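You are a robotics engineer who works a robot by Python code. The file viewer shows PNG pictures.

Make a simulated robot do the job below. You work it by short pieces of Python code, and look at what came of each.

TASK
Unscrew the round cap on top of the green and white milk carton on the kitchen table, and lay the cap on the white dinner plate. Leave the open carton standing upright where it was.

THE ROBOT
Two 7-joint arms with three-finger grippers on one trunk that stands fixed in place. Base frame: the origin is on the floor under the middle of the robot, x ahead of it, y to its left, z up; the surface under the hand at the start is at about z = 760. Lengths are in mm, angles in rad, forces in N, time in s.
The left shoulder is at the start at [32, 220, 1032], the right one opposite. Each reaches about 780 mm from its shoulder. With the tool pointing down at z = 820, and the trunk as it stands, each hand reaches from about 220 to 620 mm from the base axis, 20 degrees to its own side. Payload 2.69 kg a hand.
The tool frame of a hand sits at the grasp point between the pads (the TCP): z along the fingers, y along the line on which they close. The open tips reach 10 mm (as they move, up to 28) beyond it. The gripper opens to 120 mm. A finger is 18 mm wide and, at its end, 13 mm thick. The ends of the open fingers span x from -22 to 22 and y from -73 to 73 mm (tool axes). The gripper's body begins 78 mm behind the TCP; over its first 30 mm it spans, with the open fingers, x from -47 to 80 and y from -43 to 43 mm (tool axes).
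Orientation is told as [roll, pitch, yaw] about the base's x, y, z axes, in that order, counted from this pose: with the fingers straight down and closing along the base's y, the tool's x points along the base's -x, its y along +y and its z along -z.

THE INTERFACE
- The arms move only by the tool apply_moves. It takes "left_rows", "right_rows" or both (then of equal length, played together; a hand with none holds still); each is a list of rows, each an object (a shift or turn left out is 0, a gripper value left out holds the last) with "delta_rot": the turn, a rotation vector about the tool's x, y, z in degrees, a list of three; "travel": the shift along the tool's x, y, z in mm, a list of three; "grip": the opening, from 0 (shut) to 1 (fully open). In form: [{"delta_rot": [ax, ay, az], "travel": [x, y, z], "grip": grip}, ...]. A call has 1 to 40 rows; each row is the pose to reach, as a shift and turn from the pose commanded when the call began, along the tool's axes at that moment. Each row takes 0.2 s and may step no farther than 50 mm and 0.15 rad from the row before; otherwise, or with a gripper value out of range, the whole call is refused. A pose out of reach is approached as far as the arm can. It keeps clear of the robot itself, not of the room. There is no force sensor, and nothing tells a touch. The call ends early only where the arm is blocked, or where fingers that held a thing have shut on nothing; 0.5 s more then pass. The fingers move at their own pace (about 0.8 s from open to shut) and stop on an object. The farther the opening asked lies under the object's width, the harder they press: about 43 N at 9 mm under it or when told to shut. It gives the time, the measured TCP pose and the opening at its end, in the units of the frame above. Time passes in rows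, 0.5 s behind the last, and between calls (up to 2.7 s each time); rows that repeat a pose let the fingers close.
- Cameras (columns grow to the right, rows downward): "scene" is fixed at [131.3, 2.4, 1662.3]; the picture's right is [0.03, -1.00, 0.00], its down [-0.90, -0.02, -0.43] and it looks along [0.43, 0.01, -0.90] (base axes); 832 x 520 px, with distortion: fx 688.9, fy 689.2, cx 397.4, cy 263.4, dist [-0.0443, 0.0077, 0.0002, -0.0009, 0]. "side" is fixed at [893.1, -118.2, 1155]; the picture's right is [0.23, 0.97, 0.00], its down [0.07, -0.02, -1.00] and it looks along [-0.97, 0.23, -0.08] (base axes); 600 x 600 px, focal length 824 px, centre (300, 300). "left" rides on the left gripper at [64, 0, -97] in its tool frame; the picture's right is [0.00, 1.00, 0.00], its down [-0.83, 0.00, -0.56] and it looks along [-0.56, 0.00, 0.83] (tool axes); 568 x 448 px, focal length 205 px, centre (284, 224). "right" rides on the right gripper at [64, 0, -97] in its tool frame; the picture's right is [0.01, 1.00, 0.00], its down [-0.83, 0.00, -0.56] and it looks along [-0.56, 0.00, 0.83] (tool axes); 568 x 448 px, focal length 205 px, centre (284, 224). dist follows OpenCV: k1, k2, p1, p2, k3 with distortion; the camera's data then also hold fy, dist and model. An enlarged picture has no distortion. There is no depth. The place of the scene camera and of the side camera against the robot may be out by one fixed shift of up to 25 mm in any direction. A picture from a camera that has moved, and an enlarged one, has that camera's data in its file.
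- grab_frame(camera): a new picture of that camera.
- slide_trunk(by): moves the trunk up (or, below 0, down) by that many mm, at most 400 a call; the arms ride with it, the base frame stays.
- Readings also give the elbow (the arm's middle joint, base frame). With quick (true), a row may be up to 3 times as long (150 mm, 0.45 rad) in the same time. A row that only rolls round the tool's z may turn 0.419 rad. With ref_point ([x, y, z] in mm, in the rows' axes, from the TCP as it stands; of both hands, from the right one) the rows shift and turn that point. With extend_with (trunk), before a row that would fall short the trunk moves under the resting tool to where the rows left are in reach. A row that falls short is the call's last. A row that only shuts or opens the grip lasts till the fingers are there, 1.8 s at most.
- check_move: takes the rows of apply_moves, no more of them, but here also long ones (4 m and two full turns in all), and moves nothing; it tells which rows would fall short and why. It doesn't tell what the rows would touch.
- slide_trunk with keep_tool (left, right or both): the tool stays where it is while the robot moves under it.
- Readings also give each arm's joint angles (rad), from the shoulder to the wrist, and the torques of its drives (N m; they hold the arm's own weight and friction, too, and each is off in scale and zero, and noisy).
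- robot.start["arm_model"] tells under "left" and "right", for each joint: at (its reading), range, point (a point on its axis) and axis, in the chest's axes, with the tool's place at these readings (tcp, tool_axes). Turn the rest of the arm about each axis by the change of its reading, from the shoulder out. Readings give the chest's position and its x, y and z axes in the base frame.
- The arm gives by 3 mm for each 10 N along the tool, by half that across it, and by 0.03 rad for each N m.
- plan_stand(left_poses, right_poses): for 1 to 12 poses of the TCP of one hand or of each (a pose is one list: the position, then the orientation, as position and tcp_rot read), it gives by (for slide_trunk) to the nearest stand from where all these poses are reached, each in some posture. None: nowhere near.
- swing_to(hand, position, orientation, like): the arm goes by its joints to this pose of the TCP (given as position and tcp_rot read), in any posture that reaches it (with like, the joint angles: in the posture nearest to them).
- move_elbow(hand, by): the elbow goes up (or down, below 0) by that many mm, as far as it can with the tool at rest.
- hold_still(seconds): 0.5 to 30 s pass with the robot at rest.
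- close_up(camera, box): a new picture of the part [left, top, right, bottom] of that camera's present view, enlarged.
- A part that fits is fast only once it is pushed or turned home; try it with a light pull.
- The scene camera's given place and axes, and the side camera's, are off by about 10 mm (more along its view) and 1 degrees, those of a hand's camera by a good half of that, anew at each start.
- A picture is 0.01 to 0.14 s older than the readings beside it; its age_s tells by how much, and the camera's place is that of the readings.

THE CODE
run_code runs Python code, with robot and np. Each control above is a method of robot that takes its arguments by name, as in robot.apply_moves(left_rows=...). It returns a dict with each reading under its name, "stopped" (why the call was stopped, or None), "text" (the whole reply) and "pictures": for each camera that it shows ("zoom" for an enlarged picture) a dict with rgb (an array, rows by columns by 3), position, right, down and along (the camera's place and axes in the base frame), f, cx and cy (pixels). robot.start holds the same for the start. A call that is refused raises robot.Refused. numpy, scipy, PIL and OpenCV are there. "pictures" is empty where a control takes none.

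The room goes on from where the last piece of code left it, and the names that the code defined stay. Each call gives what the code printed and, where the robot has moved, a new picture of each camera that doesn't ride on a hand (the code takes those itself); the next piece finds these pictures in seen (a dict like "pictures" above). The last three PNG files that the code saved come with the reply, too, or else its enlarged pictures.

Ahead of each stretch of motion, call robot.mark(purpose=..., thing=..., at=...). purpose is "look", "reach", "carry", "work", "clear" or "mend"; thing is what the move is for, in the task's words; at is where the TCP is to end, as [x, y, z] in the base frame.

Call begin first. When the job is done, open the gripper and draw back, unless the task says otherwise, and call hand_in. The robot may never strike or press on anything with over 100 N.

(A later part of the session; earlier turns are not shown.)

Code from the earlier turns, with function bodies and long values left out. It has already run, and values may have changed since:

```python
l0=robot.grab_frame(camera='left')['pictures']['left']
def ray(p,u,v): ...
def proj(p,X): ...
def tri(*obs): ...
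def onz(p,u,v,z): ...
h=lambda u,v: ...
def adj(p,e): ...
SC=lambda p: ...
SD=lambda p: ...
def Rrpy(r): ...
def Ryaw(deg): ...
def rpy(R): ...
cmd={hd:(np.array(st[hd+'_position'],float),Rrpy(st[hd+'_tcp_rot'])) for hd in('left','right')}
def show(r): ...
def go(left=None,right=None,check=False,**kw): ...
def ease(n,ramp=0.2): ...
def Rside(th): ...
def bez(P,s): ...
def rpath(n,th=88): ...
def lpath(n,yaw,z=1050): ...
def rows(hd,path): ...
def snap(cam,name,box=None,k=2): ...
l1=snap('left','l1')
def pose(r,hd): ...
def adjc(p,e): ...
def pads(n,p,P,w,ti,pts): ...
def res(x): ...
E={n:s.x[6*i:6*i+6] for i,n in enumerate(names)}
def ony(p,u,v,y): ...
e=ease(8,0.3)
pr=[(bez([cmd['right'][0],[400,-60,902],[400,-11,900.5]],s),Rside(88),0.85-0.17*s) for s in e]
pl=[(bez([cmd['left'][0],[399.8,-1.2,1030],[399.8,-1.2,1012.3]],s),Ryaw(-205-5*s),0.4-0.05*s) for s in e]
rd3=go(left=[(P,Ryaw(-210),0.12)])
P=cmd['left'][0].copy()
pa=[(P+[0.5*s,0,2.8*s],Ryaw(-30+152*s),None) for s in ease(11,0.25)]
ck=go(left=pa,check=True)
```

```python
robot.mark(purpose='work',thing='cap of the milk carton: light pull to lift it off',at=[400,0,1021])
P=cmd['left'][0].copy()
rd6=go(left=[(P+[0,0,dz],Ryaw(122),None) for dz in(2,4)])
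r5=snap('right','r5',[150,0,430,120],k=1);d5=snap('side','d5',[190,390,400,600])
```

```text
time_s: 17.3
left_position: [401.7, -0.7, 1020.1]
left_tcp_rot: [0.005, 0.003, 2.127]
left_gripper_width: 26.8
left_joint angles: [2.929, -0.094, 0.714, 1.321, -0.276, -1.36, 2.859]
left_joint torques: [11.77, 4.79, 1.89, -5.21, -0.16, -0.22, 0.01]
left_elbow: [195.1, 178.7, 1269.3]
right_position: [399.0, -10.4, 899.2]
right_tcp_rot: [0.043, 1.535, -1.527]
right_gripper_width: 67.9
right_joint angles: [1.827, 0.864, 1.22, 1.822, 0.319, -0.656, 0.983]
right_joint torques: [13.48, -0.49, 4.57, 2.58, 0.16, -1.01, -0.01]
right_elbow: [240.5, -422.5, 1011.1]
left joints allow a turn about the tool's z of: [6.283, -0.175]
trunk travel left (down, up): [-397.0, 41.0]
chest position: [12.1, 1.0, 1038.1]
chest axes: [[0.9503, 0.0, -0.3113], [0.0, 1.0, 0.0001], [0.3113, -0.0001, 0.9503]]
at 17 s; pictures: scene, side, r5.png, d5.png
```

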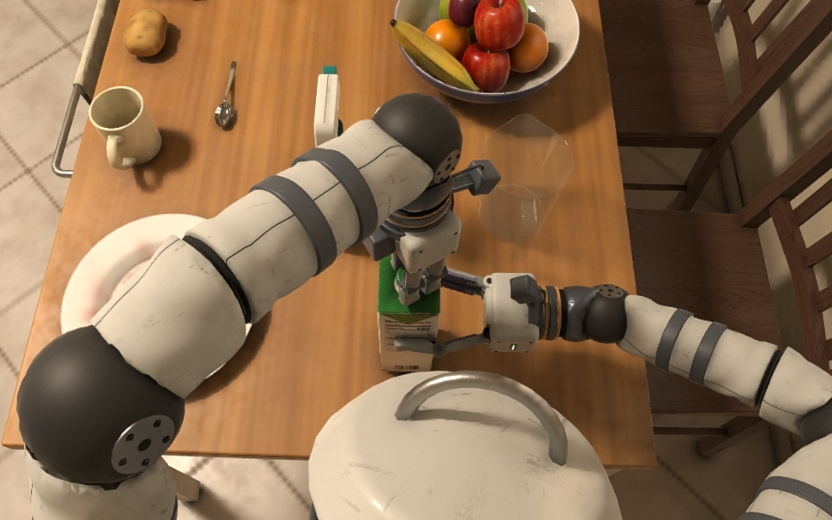

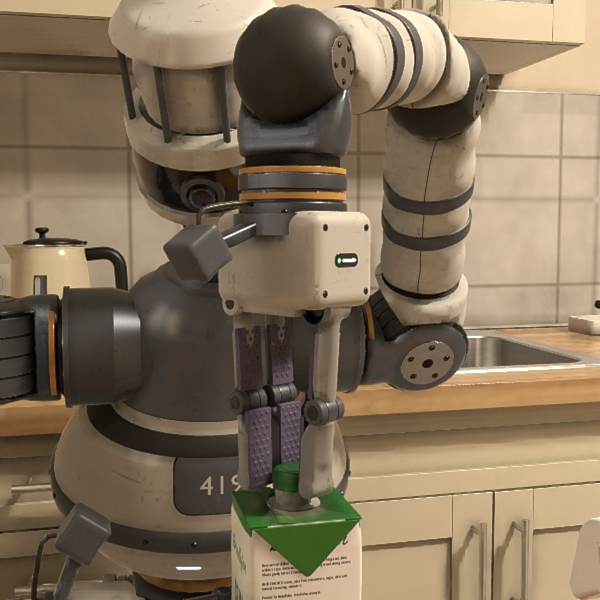

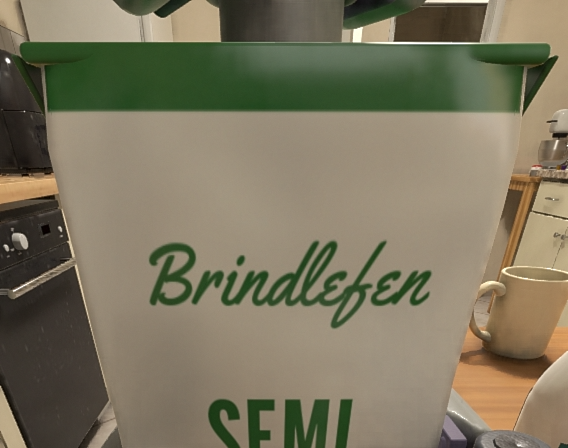

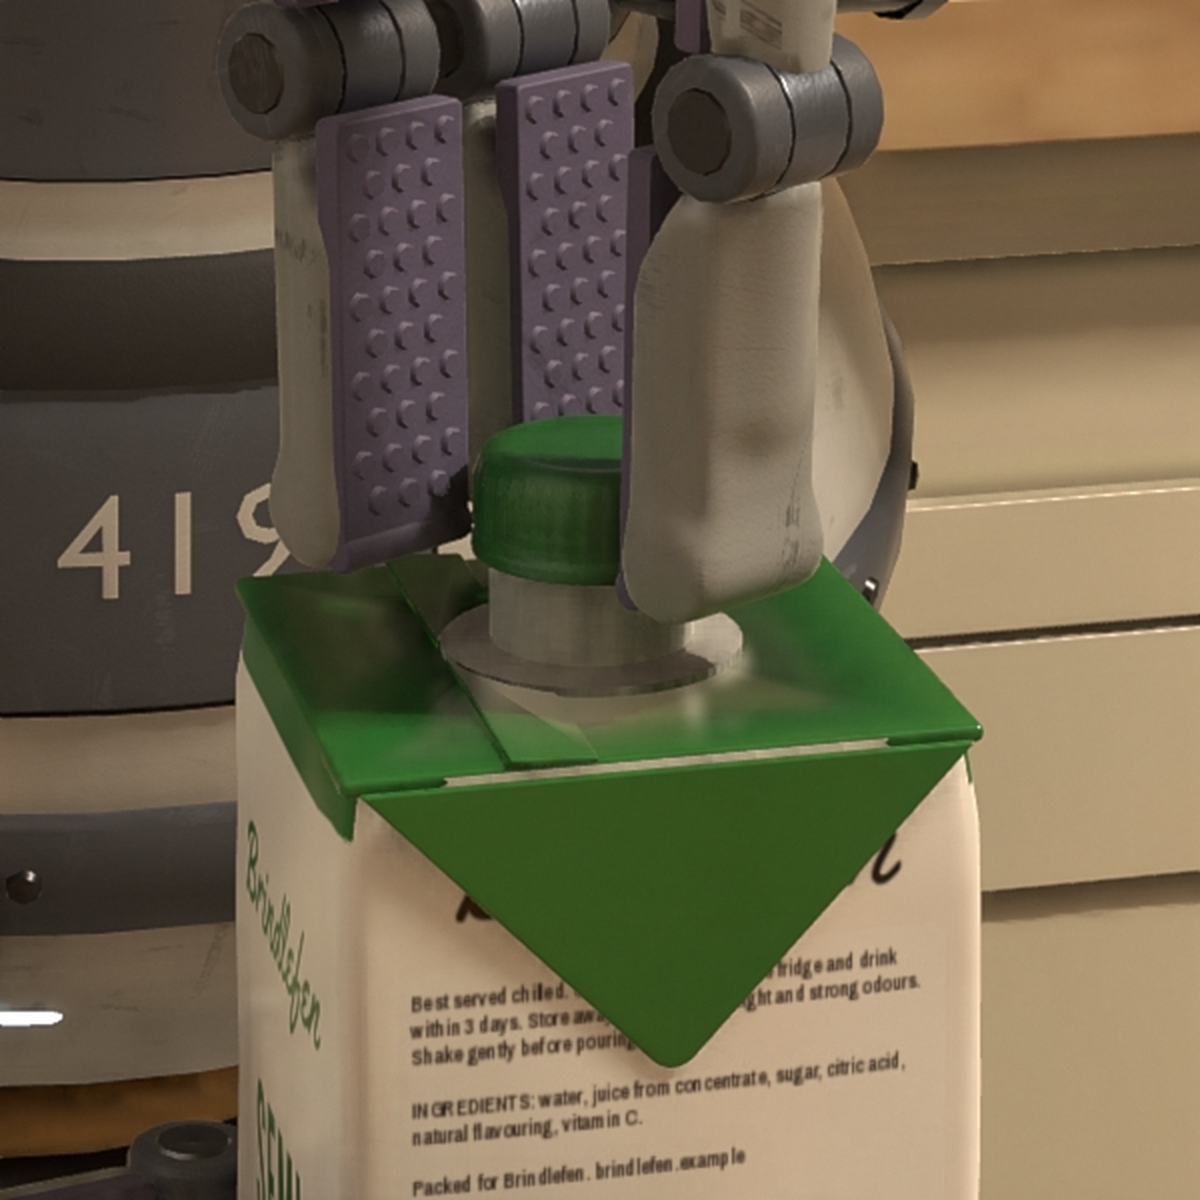

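```python
robot.mark(purpose='carry',thing='cap to the white dinner plate',at=[446,342,822])
P=cmd['left'][0].copy()
pa=[(P+[0,0,dz],Ryaw(122),None) for dz in(5,14)]
B=[P+[0,0,14],P+[0,0,75],[446,342,1090],[446,342,822]]
ss=np.linspace(0,1,400);pts=np.array([bez(B,s) for s in ss]);al=np.r_[0,np.cumsum(np.linalg.norm(np.diff(pts,axis=0),axis=1))];print(al[-1]);al/=al[-1]
v=np.array([.4,.6,.8]+[1]*10+[.8,.6,.4,.2]);e=np.cumsum(v)/v.sum()
pa+=[(bez(B,np.interp(s,al,ss)),Ryaw(122-92*s),None) for s in e]
print(np.array([p[0] for p in pa]).round(0))
ck=go(left=pa+[([446,342,792],Ryaw(30),None)],check=True)
if 'every row' in ck['text']:
    rd7=go(left=pa)
l6=snap('left','l6');s6=snap('scene','s6',[40,190,300,410]);d6=snap('side','d6',[190,390,400,600],k=1)
```

```text
497.19546931924765
[[ 4.000e+02 -1.000e+00  1.025e+03]
 [ 4.000e+02 -1.000e+00  1.034e+03]
 [ 4.010e+02  5.000e+00  1.047e+03]
 [ 4.040e+02  2.300e+01  1.058e+03]
 [ 4.070e+02  5.100e+01  1.064e+03]
 [ 4.120e+02  8.600e+01  1.066e+03]
 [ 4.170e+02  1.220e+02  1.063e+03]
 [ 4.210e+02  1.570e+02  1.056e+03]
 [ 4.260e+02  1.910e+02  1.044e+03]
 [ 4.300e+02  2.230e+02  1.029e+03]
 [ 4.340e+02  2.530e+02  1.010e+03]
 [ 4.380e+02  2.800e+02  9.860e+02]
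 [ 4.410e+02  3.030e+02  9.580e+02]
 [ 4.430e+02  3.200e+02  9.270e+02]
 [ 4.450e+02  3.330e+02  8.930e+02]
 [ 4.460e+02  3.390e+02  8.650e+02]
 [ 4.460e+02  3.410e+02  8.440e+02]
 [ 4.460e+02  3.420e+02  8.290e+02]
 [ 4.460e+02  3.420e+02  8.220e+02]]
every row is in reach
time_s: 21.5
left_position: [446.4, 342.3, 821.5]
left_tcp_rot: [0.002, 0.002, 0.525]
left_gripper_width: 26.8
left_joint angles: [2.445, 0.916, 0.773, 1.592, -1.229, -1.25, 1.011]
left_joint torques: [12.06, -4.72, 6.72, -2.09, 0.06, -0.09, 0.02]
left_elbow: [207.4, 438.0, 1119.2]
right_position: [398.8, -10.5, 899.2]
right_tcp_rot: [0.047, 1.536, -1.523]
right_gripper_width: 67.9
right_joint angles: [1.822, 0.862, 1.218, 1.819, 0.319, -0.66, 0.981]
right_joint torques: [13.36, -0.82, 4.26, 3.01, 0.15, -0.95, 0.03]
right_elbow: [240.5, -422.5, 1011.1]
left joints allow a turn about the tool's z of: [4.014, -3.491]
trunk travel left (down, up): [-397.0, 41.0]
chest position: [11.7, 1.1, 1038.8]
chest axes: [[0.951, 0.0, -0.3091], [0.0, 1.0, 0.0], [0.3091, 0.0, 0.951]]
at 22 s; pictures: scene, side, l6.png, s6.png, d6.png
```

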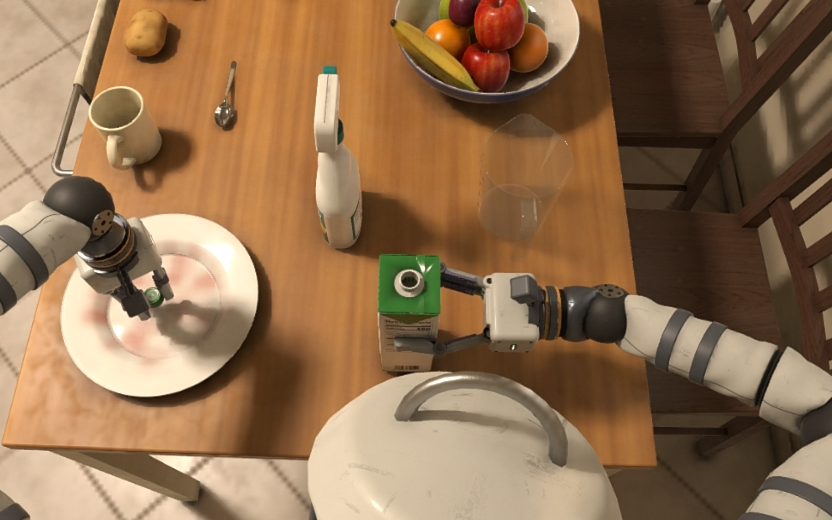

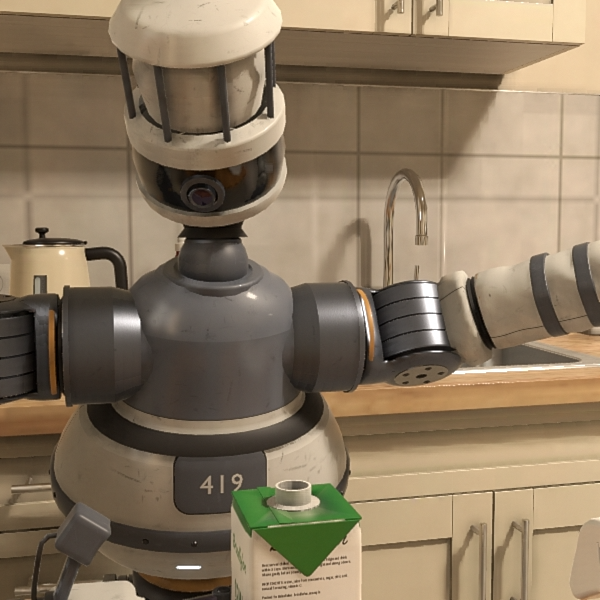

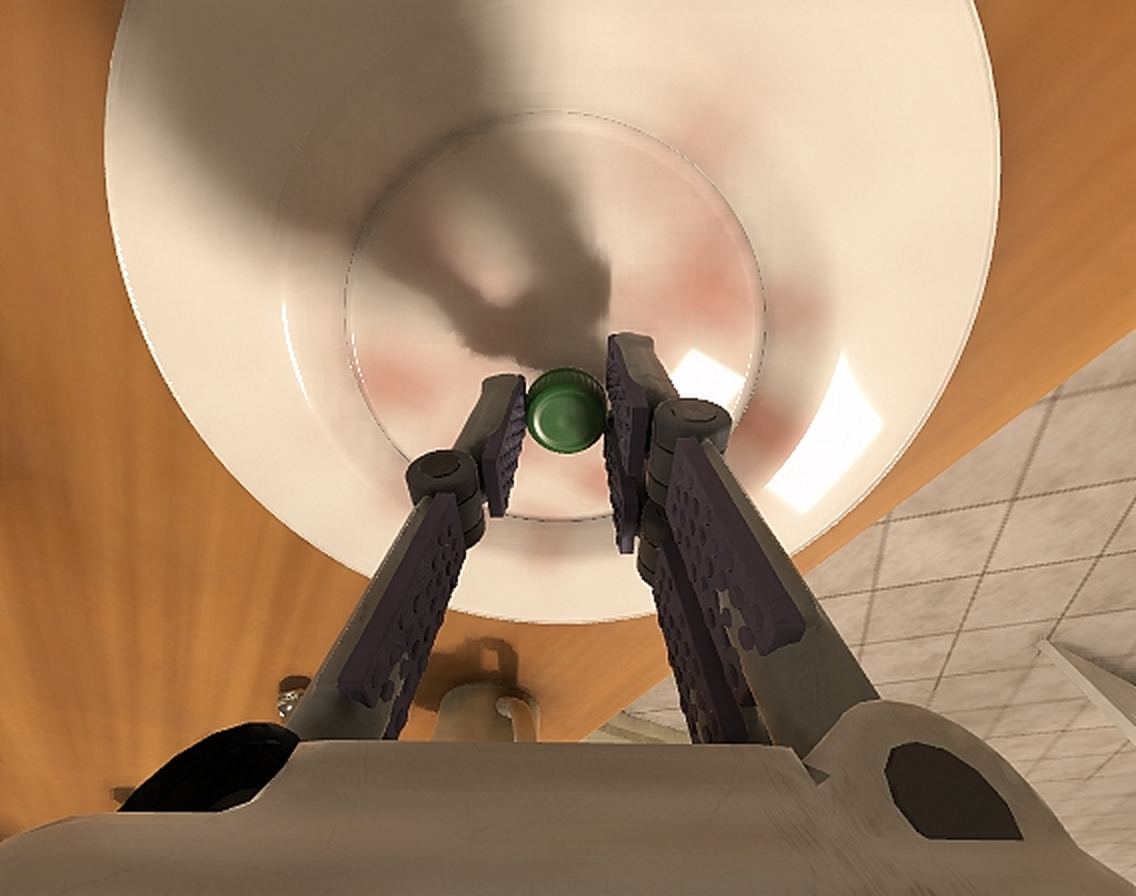

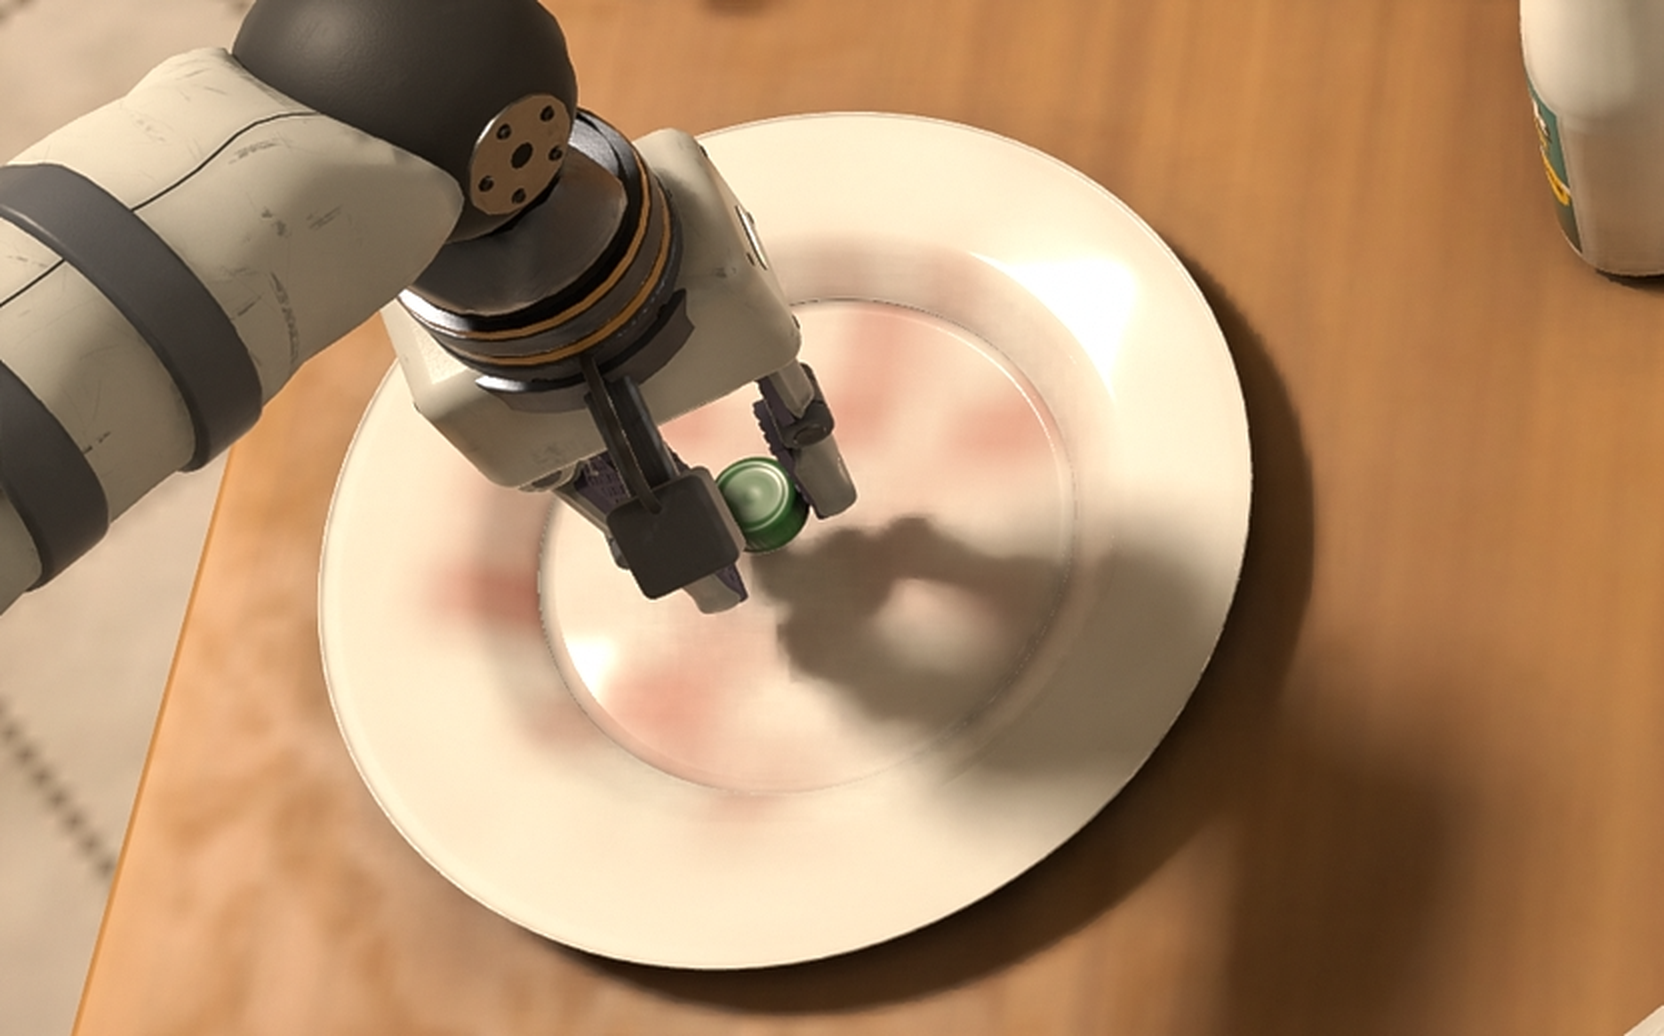

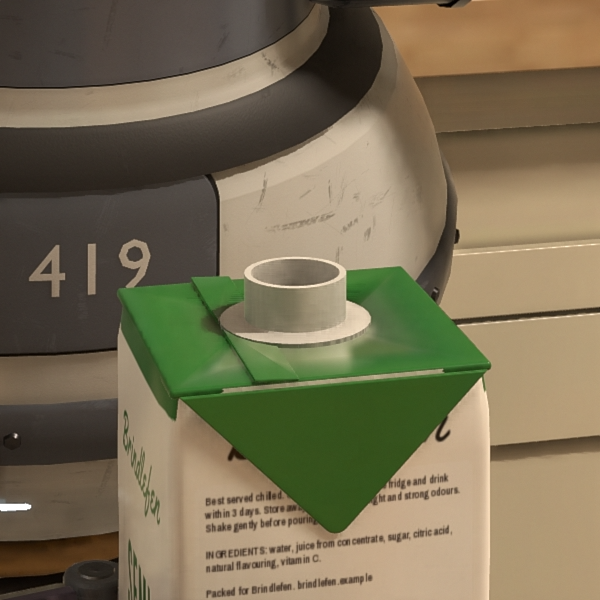

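```python
V=[(adjc(l6,E['l']),[(345,310),(765,315),(555,109),(560,521),(400,172),(700,166),(372,418),(742,408)]),
(adjc(s6,E['sc']),[(538,585),(835,298),(1075,510),(780,793),(595,727),(1000,352),(1030,655)]),
(adjc(l0,E['l']),[(639,352),(788,325),(735,266),(697,409)]),
(adjc(l1,E['l']),[(149,335),(195,293),(275,443)])]
def circ(P):
    A=np.c_[2*P[:,:2],np.ones(len(P))];x=np.linalg.lstsq(A,(P[:,:2]**2).sum(1),rcond=None)[0];return np.r_[x[:2],np.sqrt(x[2]+x[0]**2+x[1]**2)].round(1)
for z in(758,762,766,770,774):
    print(z,[circ(np.array([onz(p,*h(*uv),z) for uv in U])) for p,U in V])
print('cap top',tri((V[0][0],*h(565,418)),(V[1][0],*h(752,492))),onz(V[1][0],*h(752,492),803.5),onz(V[0][0],*h(565,418),803.5))
```

```text
758 [array([453.1, 340. ,  83. ]), array([452.9, 341.5,  79.4]), array([452. , 343.4,  79.8]), array([449.5, 345.7,  80. ])]
762 [array([451.5, 339.3,  80.9]), array([451.4, 340. ,  79. ]), array([450.6, 342. ,  79.1]), array([449.7, 341.8,  79.2])]
766 [array([450.1, 338.7,  78.8]), array([449.9, 338.5,  78.7]), array([449.2, 340.6,  78.3]), array([449.7, 337.9,  78.4])]
770 [array([448.4, 338. ,  76.7]), array([448.4, 337. ,  78.3]), array([447.8, 339.2,  77.6]), array([449.8, 333.9,  77.6])]
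774 [array([446.9, 337.3,  74.6]), array([446.8, 335.5,  77.9]), array([446.3, 337.8,  76.9]), array([450. , 330. ,  76.7])]
cap top (array([451. , 344.7, 797.4]), [0.6, 0.6]) [449.1 342.7 803.5] [447.5 342.7 803.5]
at 22 s; pictures: none, as the robot has not moved
```

```python
robot.mark(purpose='carry',thing='cap down onto the white dinner plate',at=[447,341,793.5])
P=cmd['left'][0].copy();T=np.array([447,341,793.8])
rd8=go(left=[(P+(T-P)*s,Ryaw(30),None) for s in(.25,.55,.8,.93,1)])
l7=snap('left','l7',[200,130,370,310]);s7=snap('scene','s7',[100,255,230,355],k=1)
```

```text
time_s: 22.8
left_position: [447.2, 341.9, 794.8]
left_tcp_rot: [0.002, 0.001, 0.527]
left_gripper_width: 26.8
left_joint angles: [2.391, 0.902, 0.752, 1.587, -1.246, -1.178, 1.018]
left_joint torques: [11.58, -4.19, 6.39, -1.87, 0.18, 0.16, -0.01]
left_elbow: [212.8, 437.5, 1111.8]
right_position: [398.6, -10.5, 899.2]
right_tcp_rot: [0.077, 1.534, -1.492]
right_gripper_width: 67.9
right_joint angles: [1.822, 0.862, 1.218, 1.819, 0.319, -0.66, 0.981]
right_joint torques: [12.68, -1.2, 4.74, 2.63, 0.21, -1.02, 0.03]
right_elbow: [240.5, -422.5, 1011.1]
left joints allow a turn about the tool's z of: [4.014, -3.491]
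trunk travel left (down, up): [-397.0, 41.0]
chest position: [11.6, 1.1, 1038.8]
chest axes: [[0.9511, 0.0, -0.3089], [0.0, 1.0, 0.0], [0.3089, 0.0, 0.9511]]
at 23 s; pictures: scene, side, l7.png, s7.png
```

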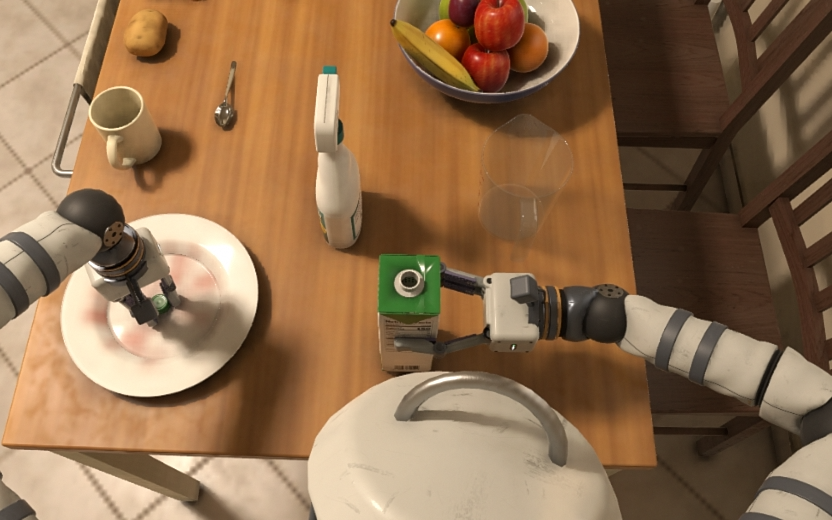

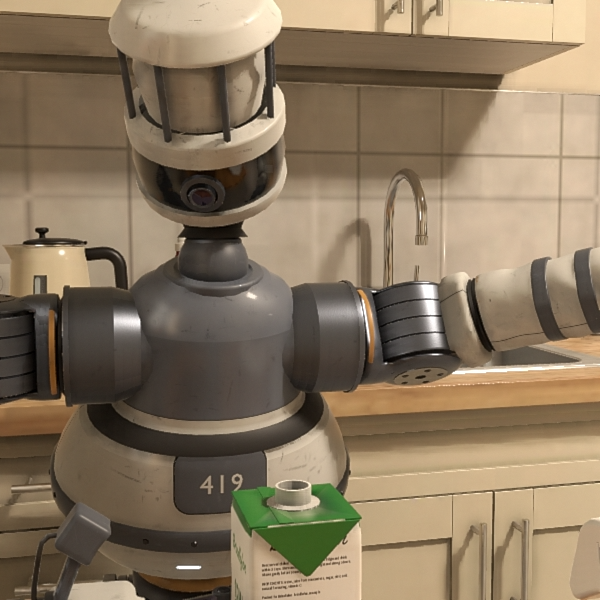

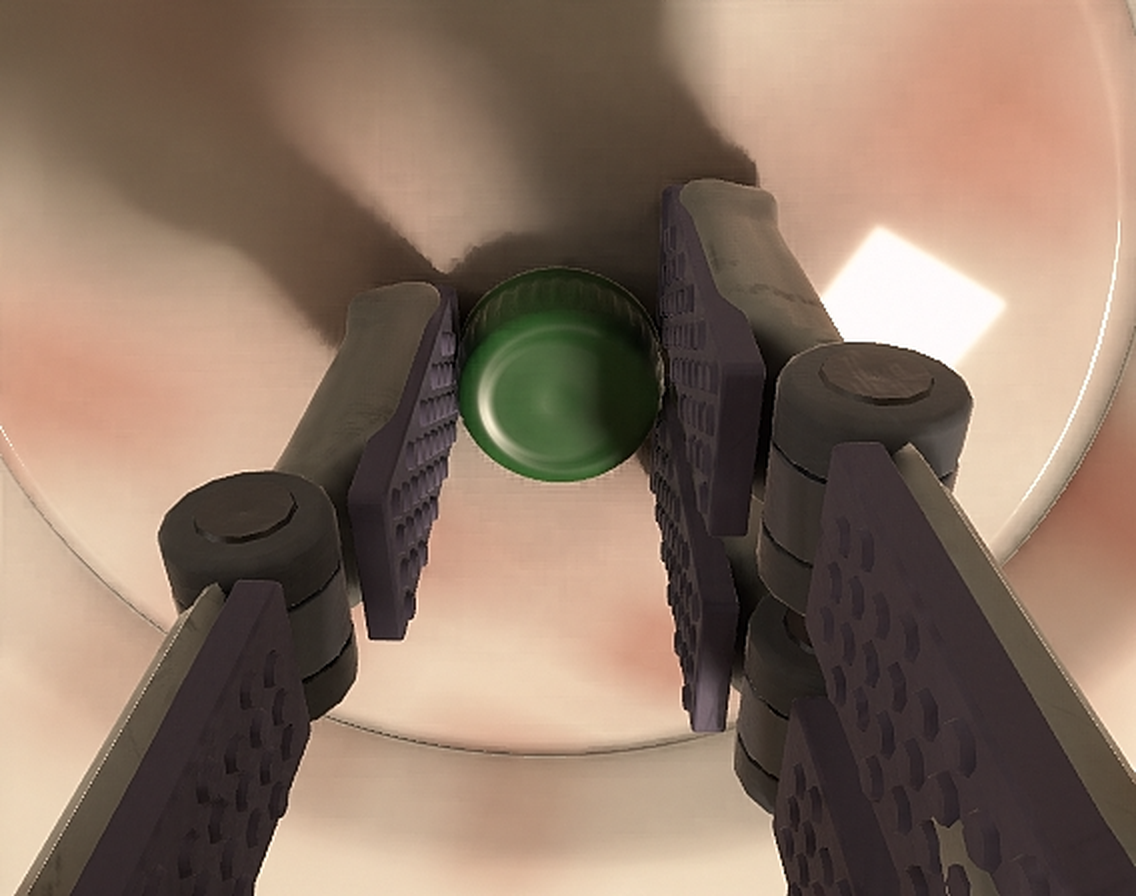

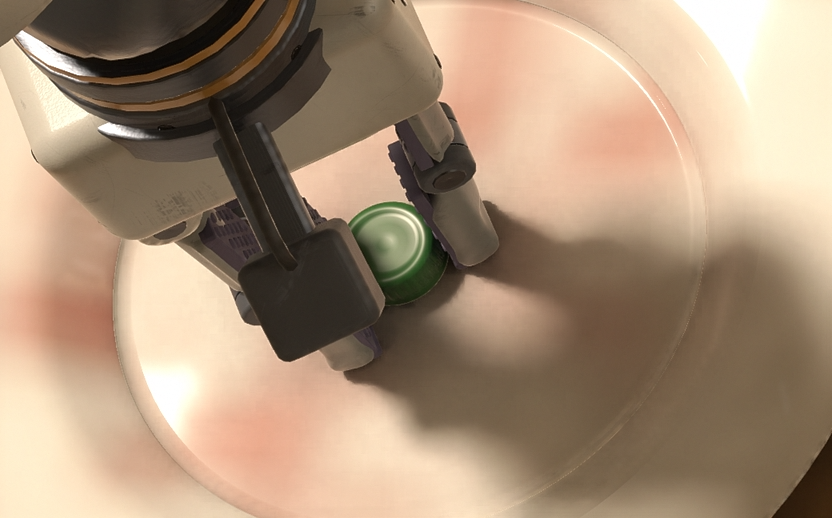

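```python
robot.mark(purpose='clear',thing='cap on the plate (left hand) and milk carton (right hand)',at=[435,338,930])
PLc=cmd['left'][0].copy();PRc=cmd['right'][0].copy()
pl=[(PLc,Ryaw(30),0.45)];pr=[(PRc,Rside(88),0.85)]
for s in ease(8,0.3):
    pl.append((bez([PLc,PLc+[0,0,70],[435,338,930]],s),Ryaw(30),0.45+0.4*s))
    pr.append((bez([PRc,PRc+[0,-75,2],[392,-135,925]],s),Rside(88),0.85))
ck=go(left=pl,right=pr,check=True)
if 'every row' in ck['text']:
    rd9=go(left=pl,right=pr)
l8=snap('left','l8');r8=snap('right','r8');s8=snap('scene','s8',[40,170,480,440],k=1)
```

```text
every row is in reach
time_s: 25.5
left_position: [436.2, 338.7, 928.8]
left_tcp_rot: [-0.002, 0.0, 0.526]
left_gripper_width: 100.2
left_joint angles: [2.66, 0.92, 0.846, 1.571, -1.133, -1.51, 0.998]
left_joint torques: [11.01, -5.71, 6.77, -2.41, 0.06, -0.16, -0.03]
left_elbow: [183.8, 438.5, 1153.9]
right_position: [391.7, -135.6, 924.3]
right_tcp_rot: [0.088, 1.535, -1.481]
right_gripper_width: 101.8
right_joint angles: [1.963, 1.162, 1.129, 1.777, 0.166, -0.988, 1.145]
right_joint torques: [12.72, -1.23, 5.81, 0.63, 0.83, -0.64, -0.1]
right_elbow: [170.9, -478.3, 1030.9]
left joints allow a turn about the tool's z of: [4.014, -3.316]
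right joints allow a turn about the tool's z of: [2.618, -4.712]
trunk travel left (down, up): [-397.0, 41.0]
chest position: [12.0, 1.1, 1038.1]
chest axes: [[0.9503, 0.0, -0.3112], [0.0, 1.0, 0.0], [0.3112, 0.0, 0.9503]]
at 26 s; pictures: scene, side, l8.png, r8.png, s8.png
```

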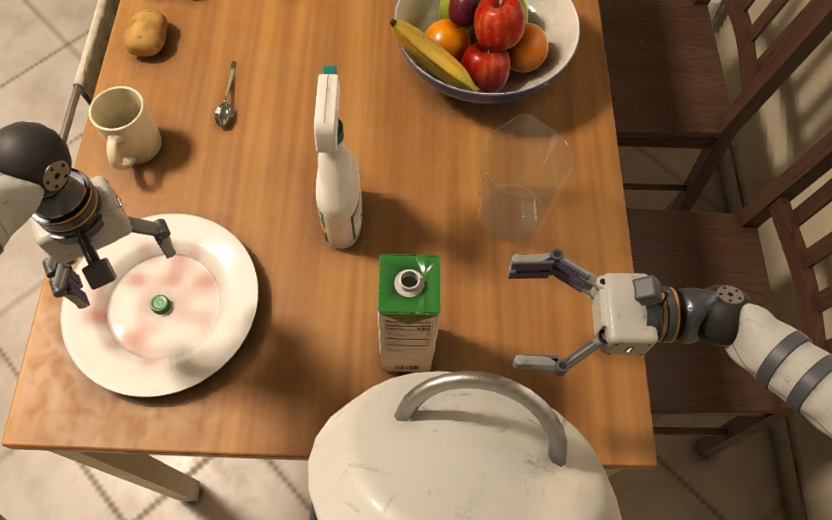

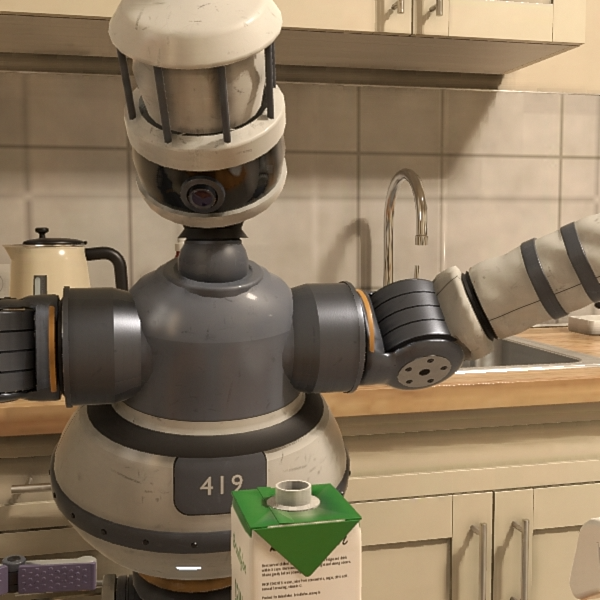

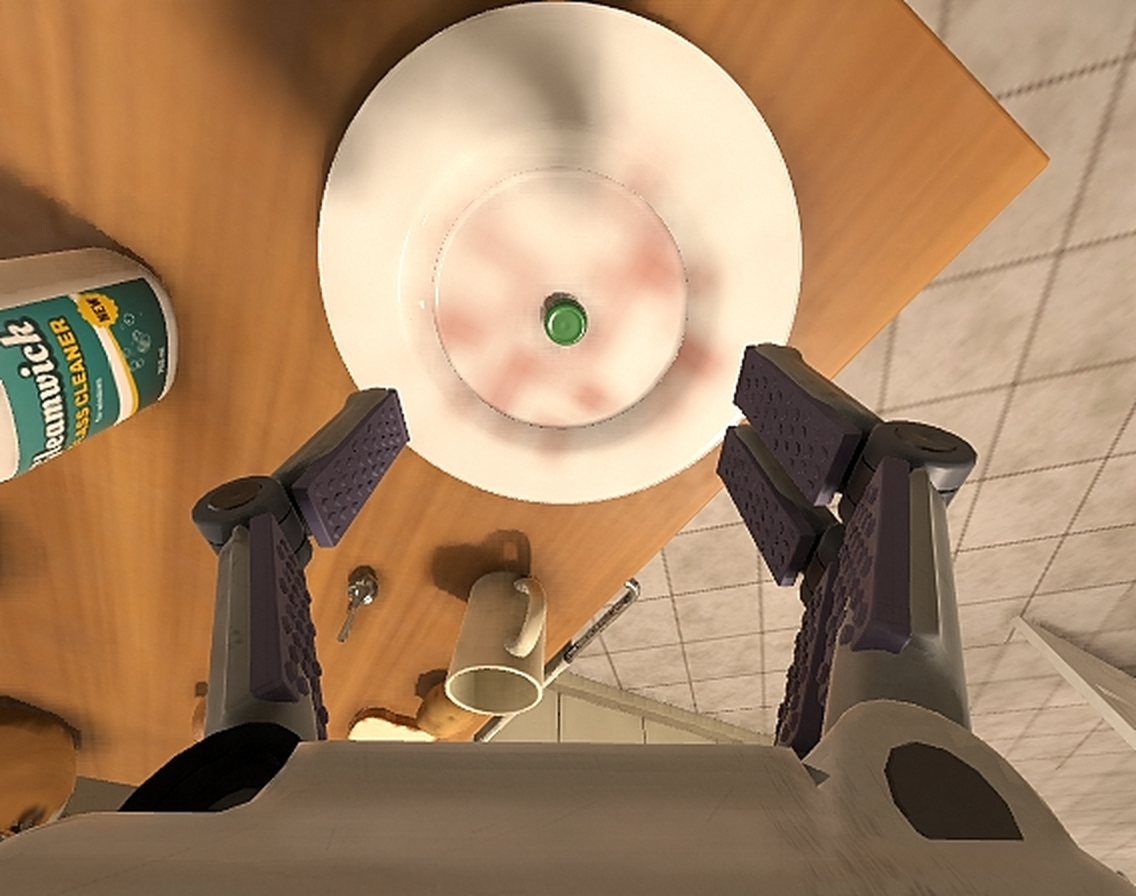

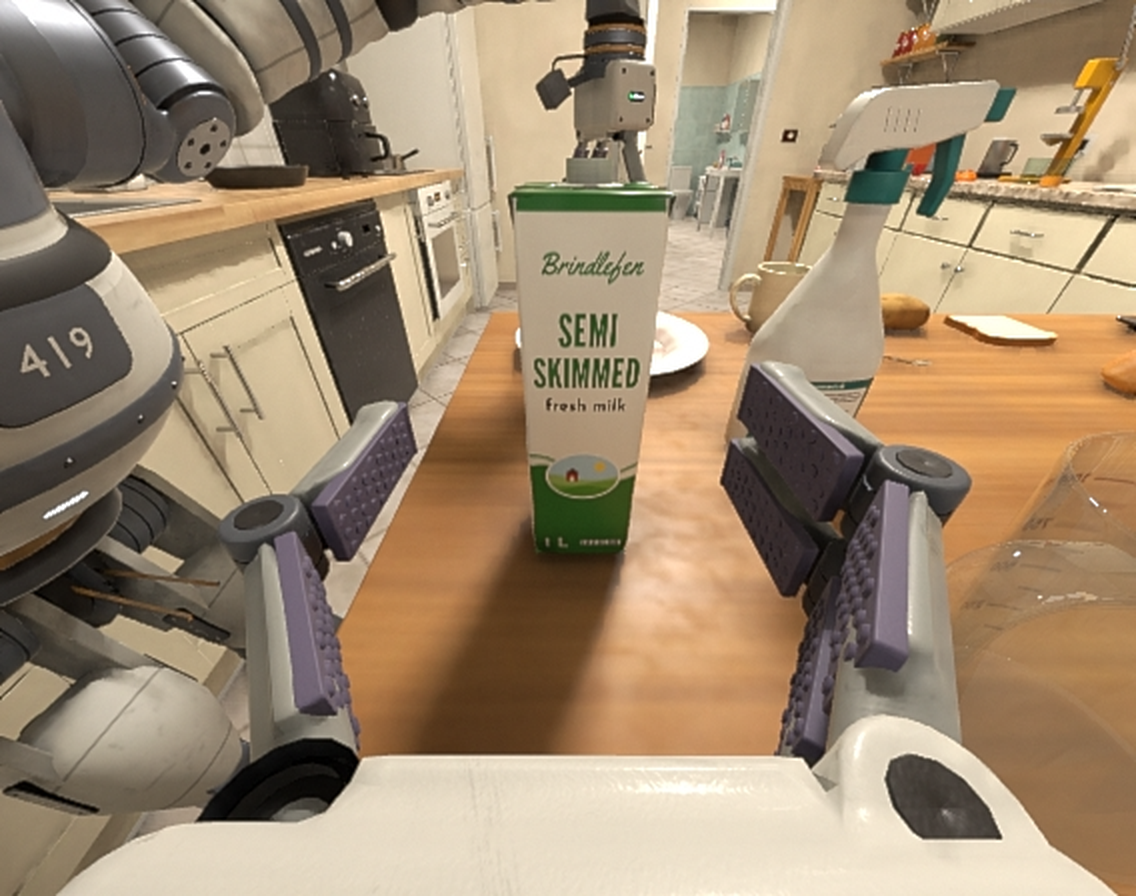

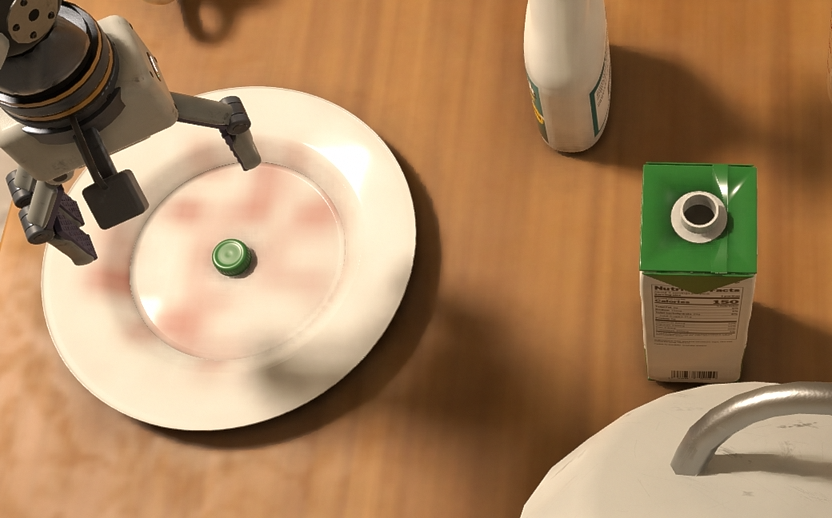

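Request:
hand_in()

```text
Handed in.
```

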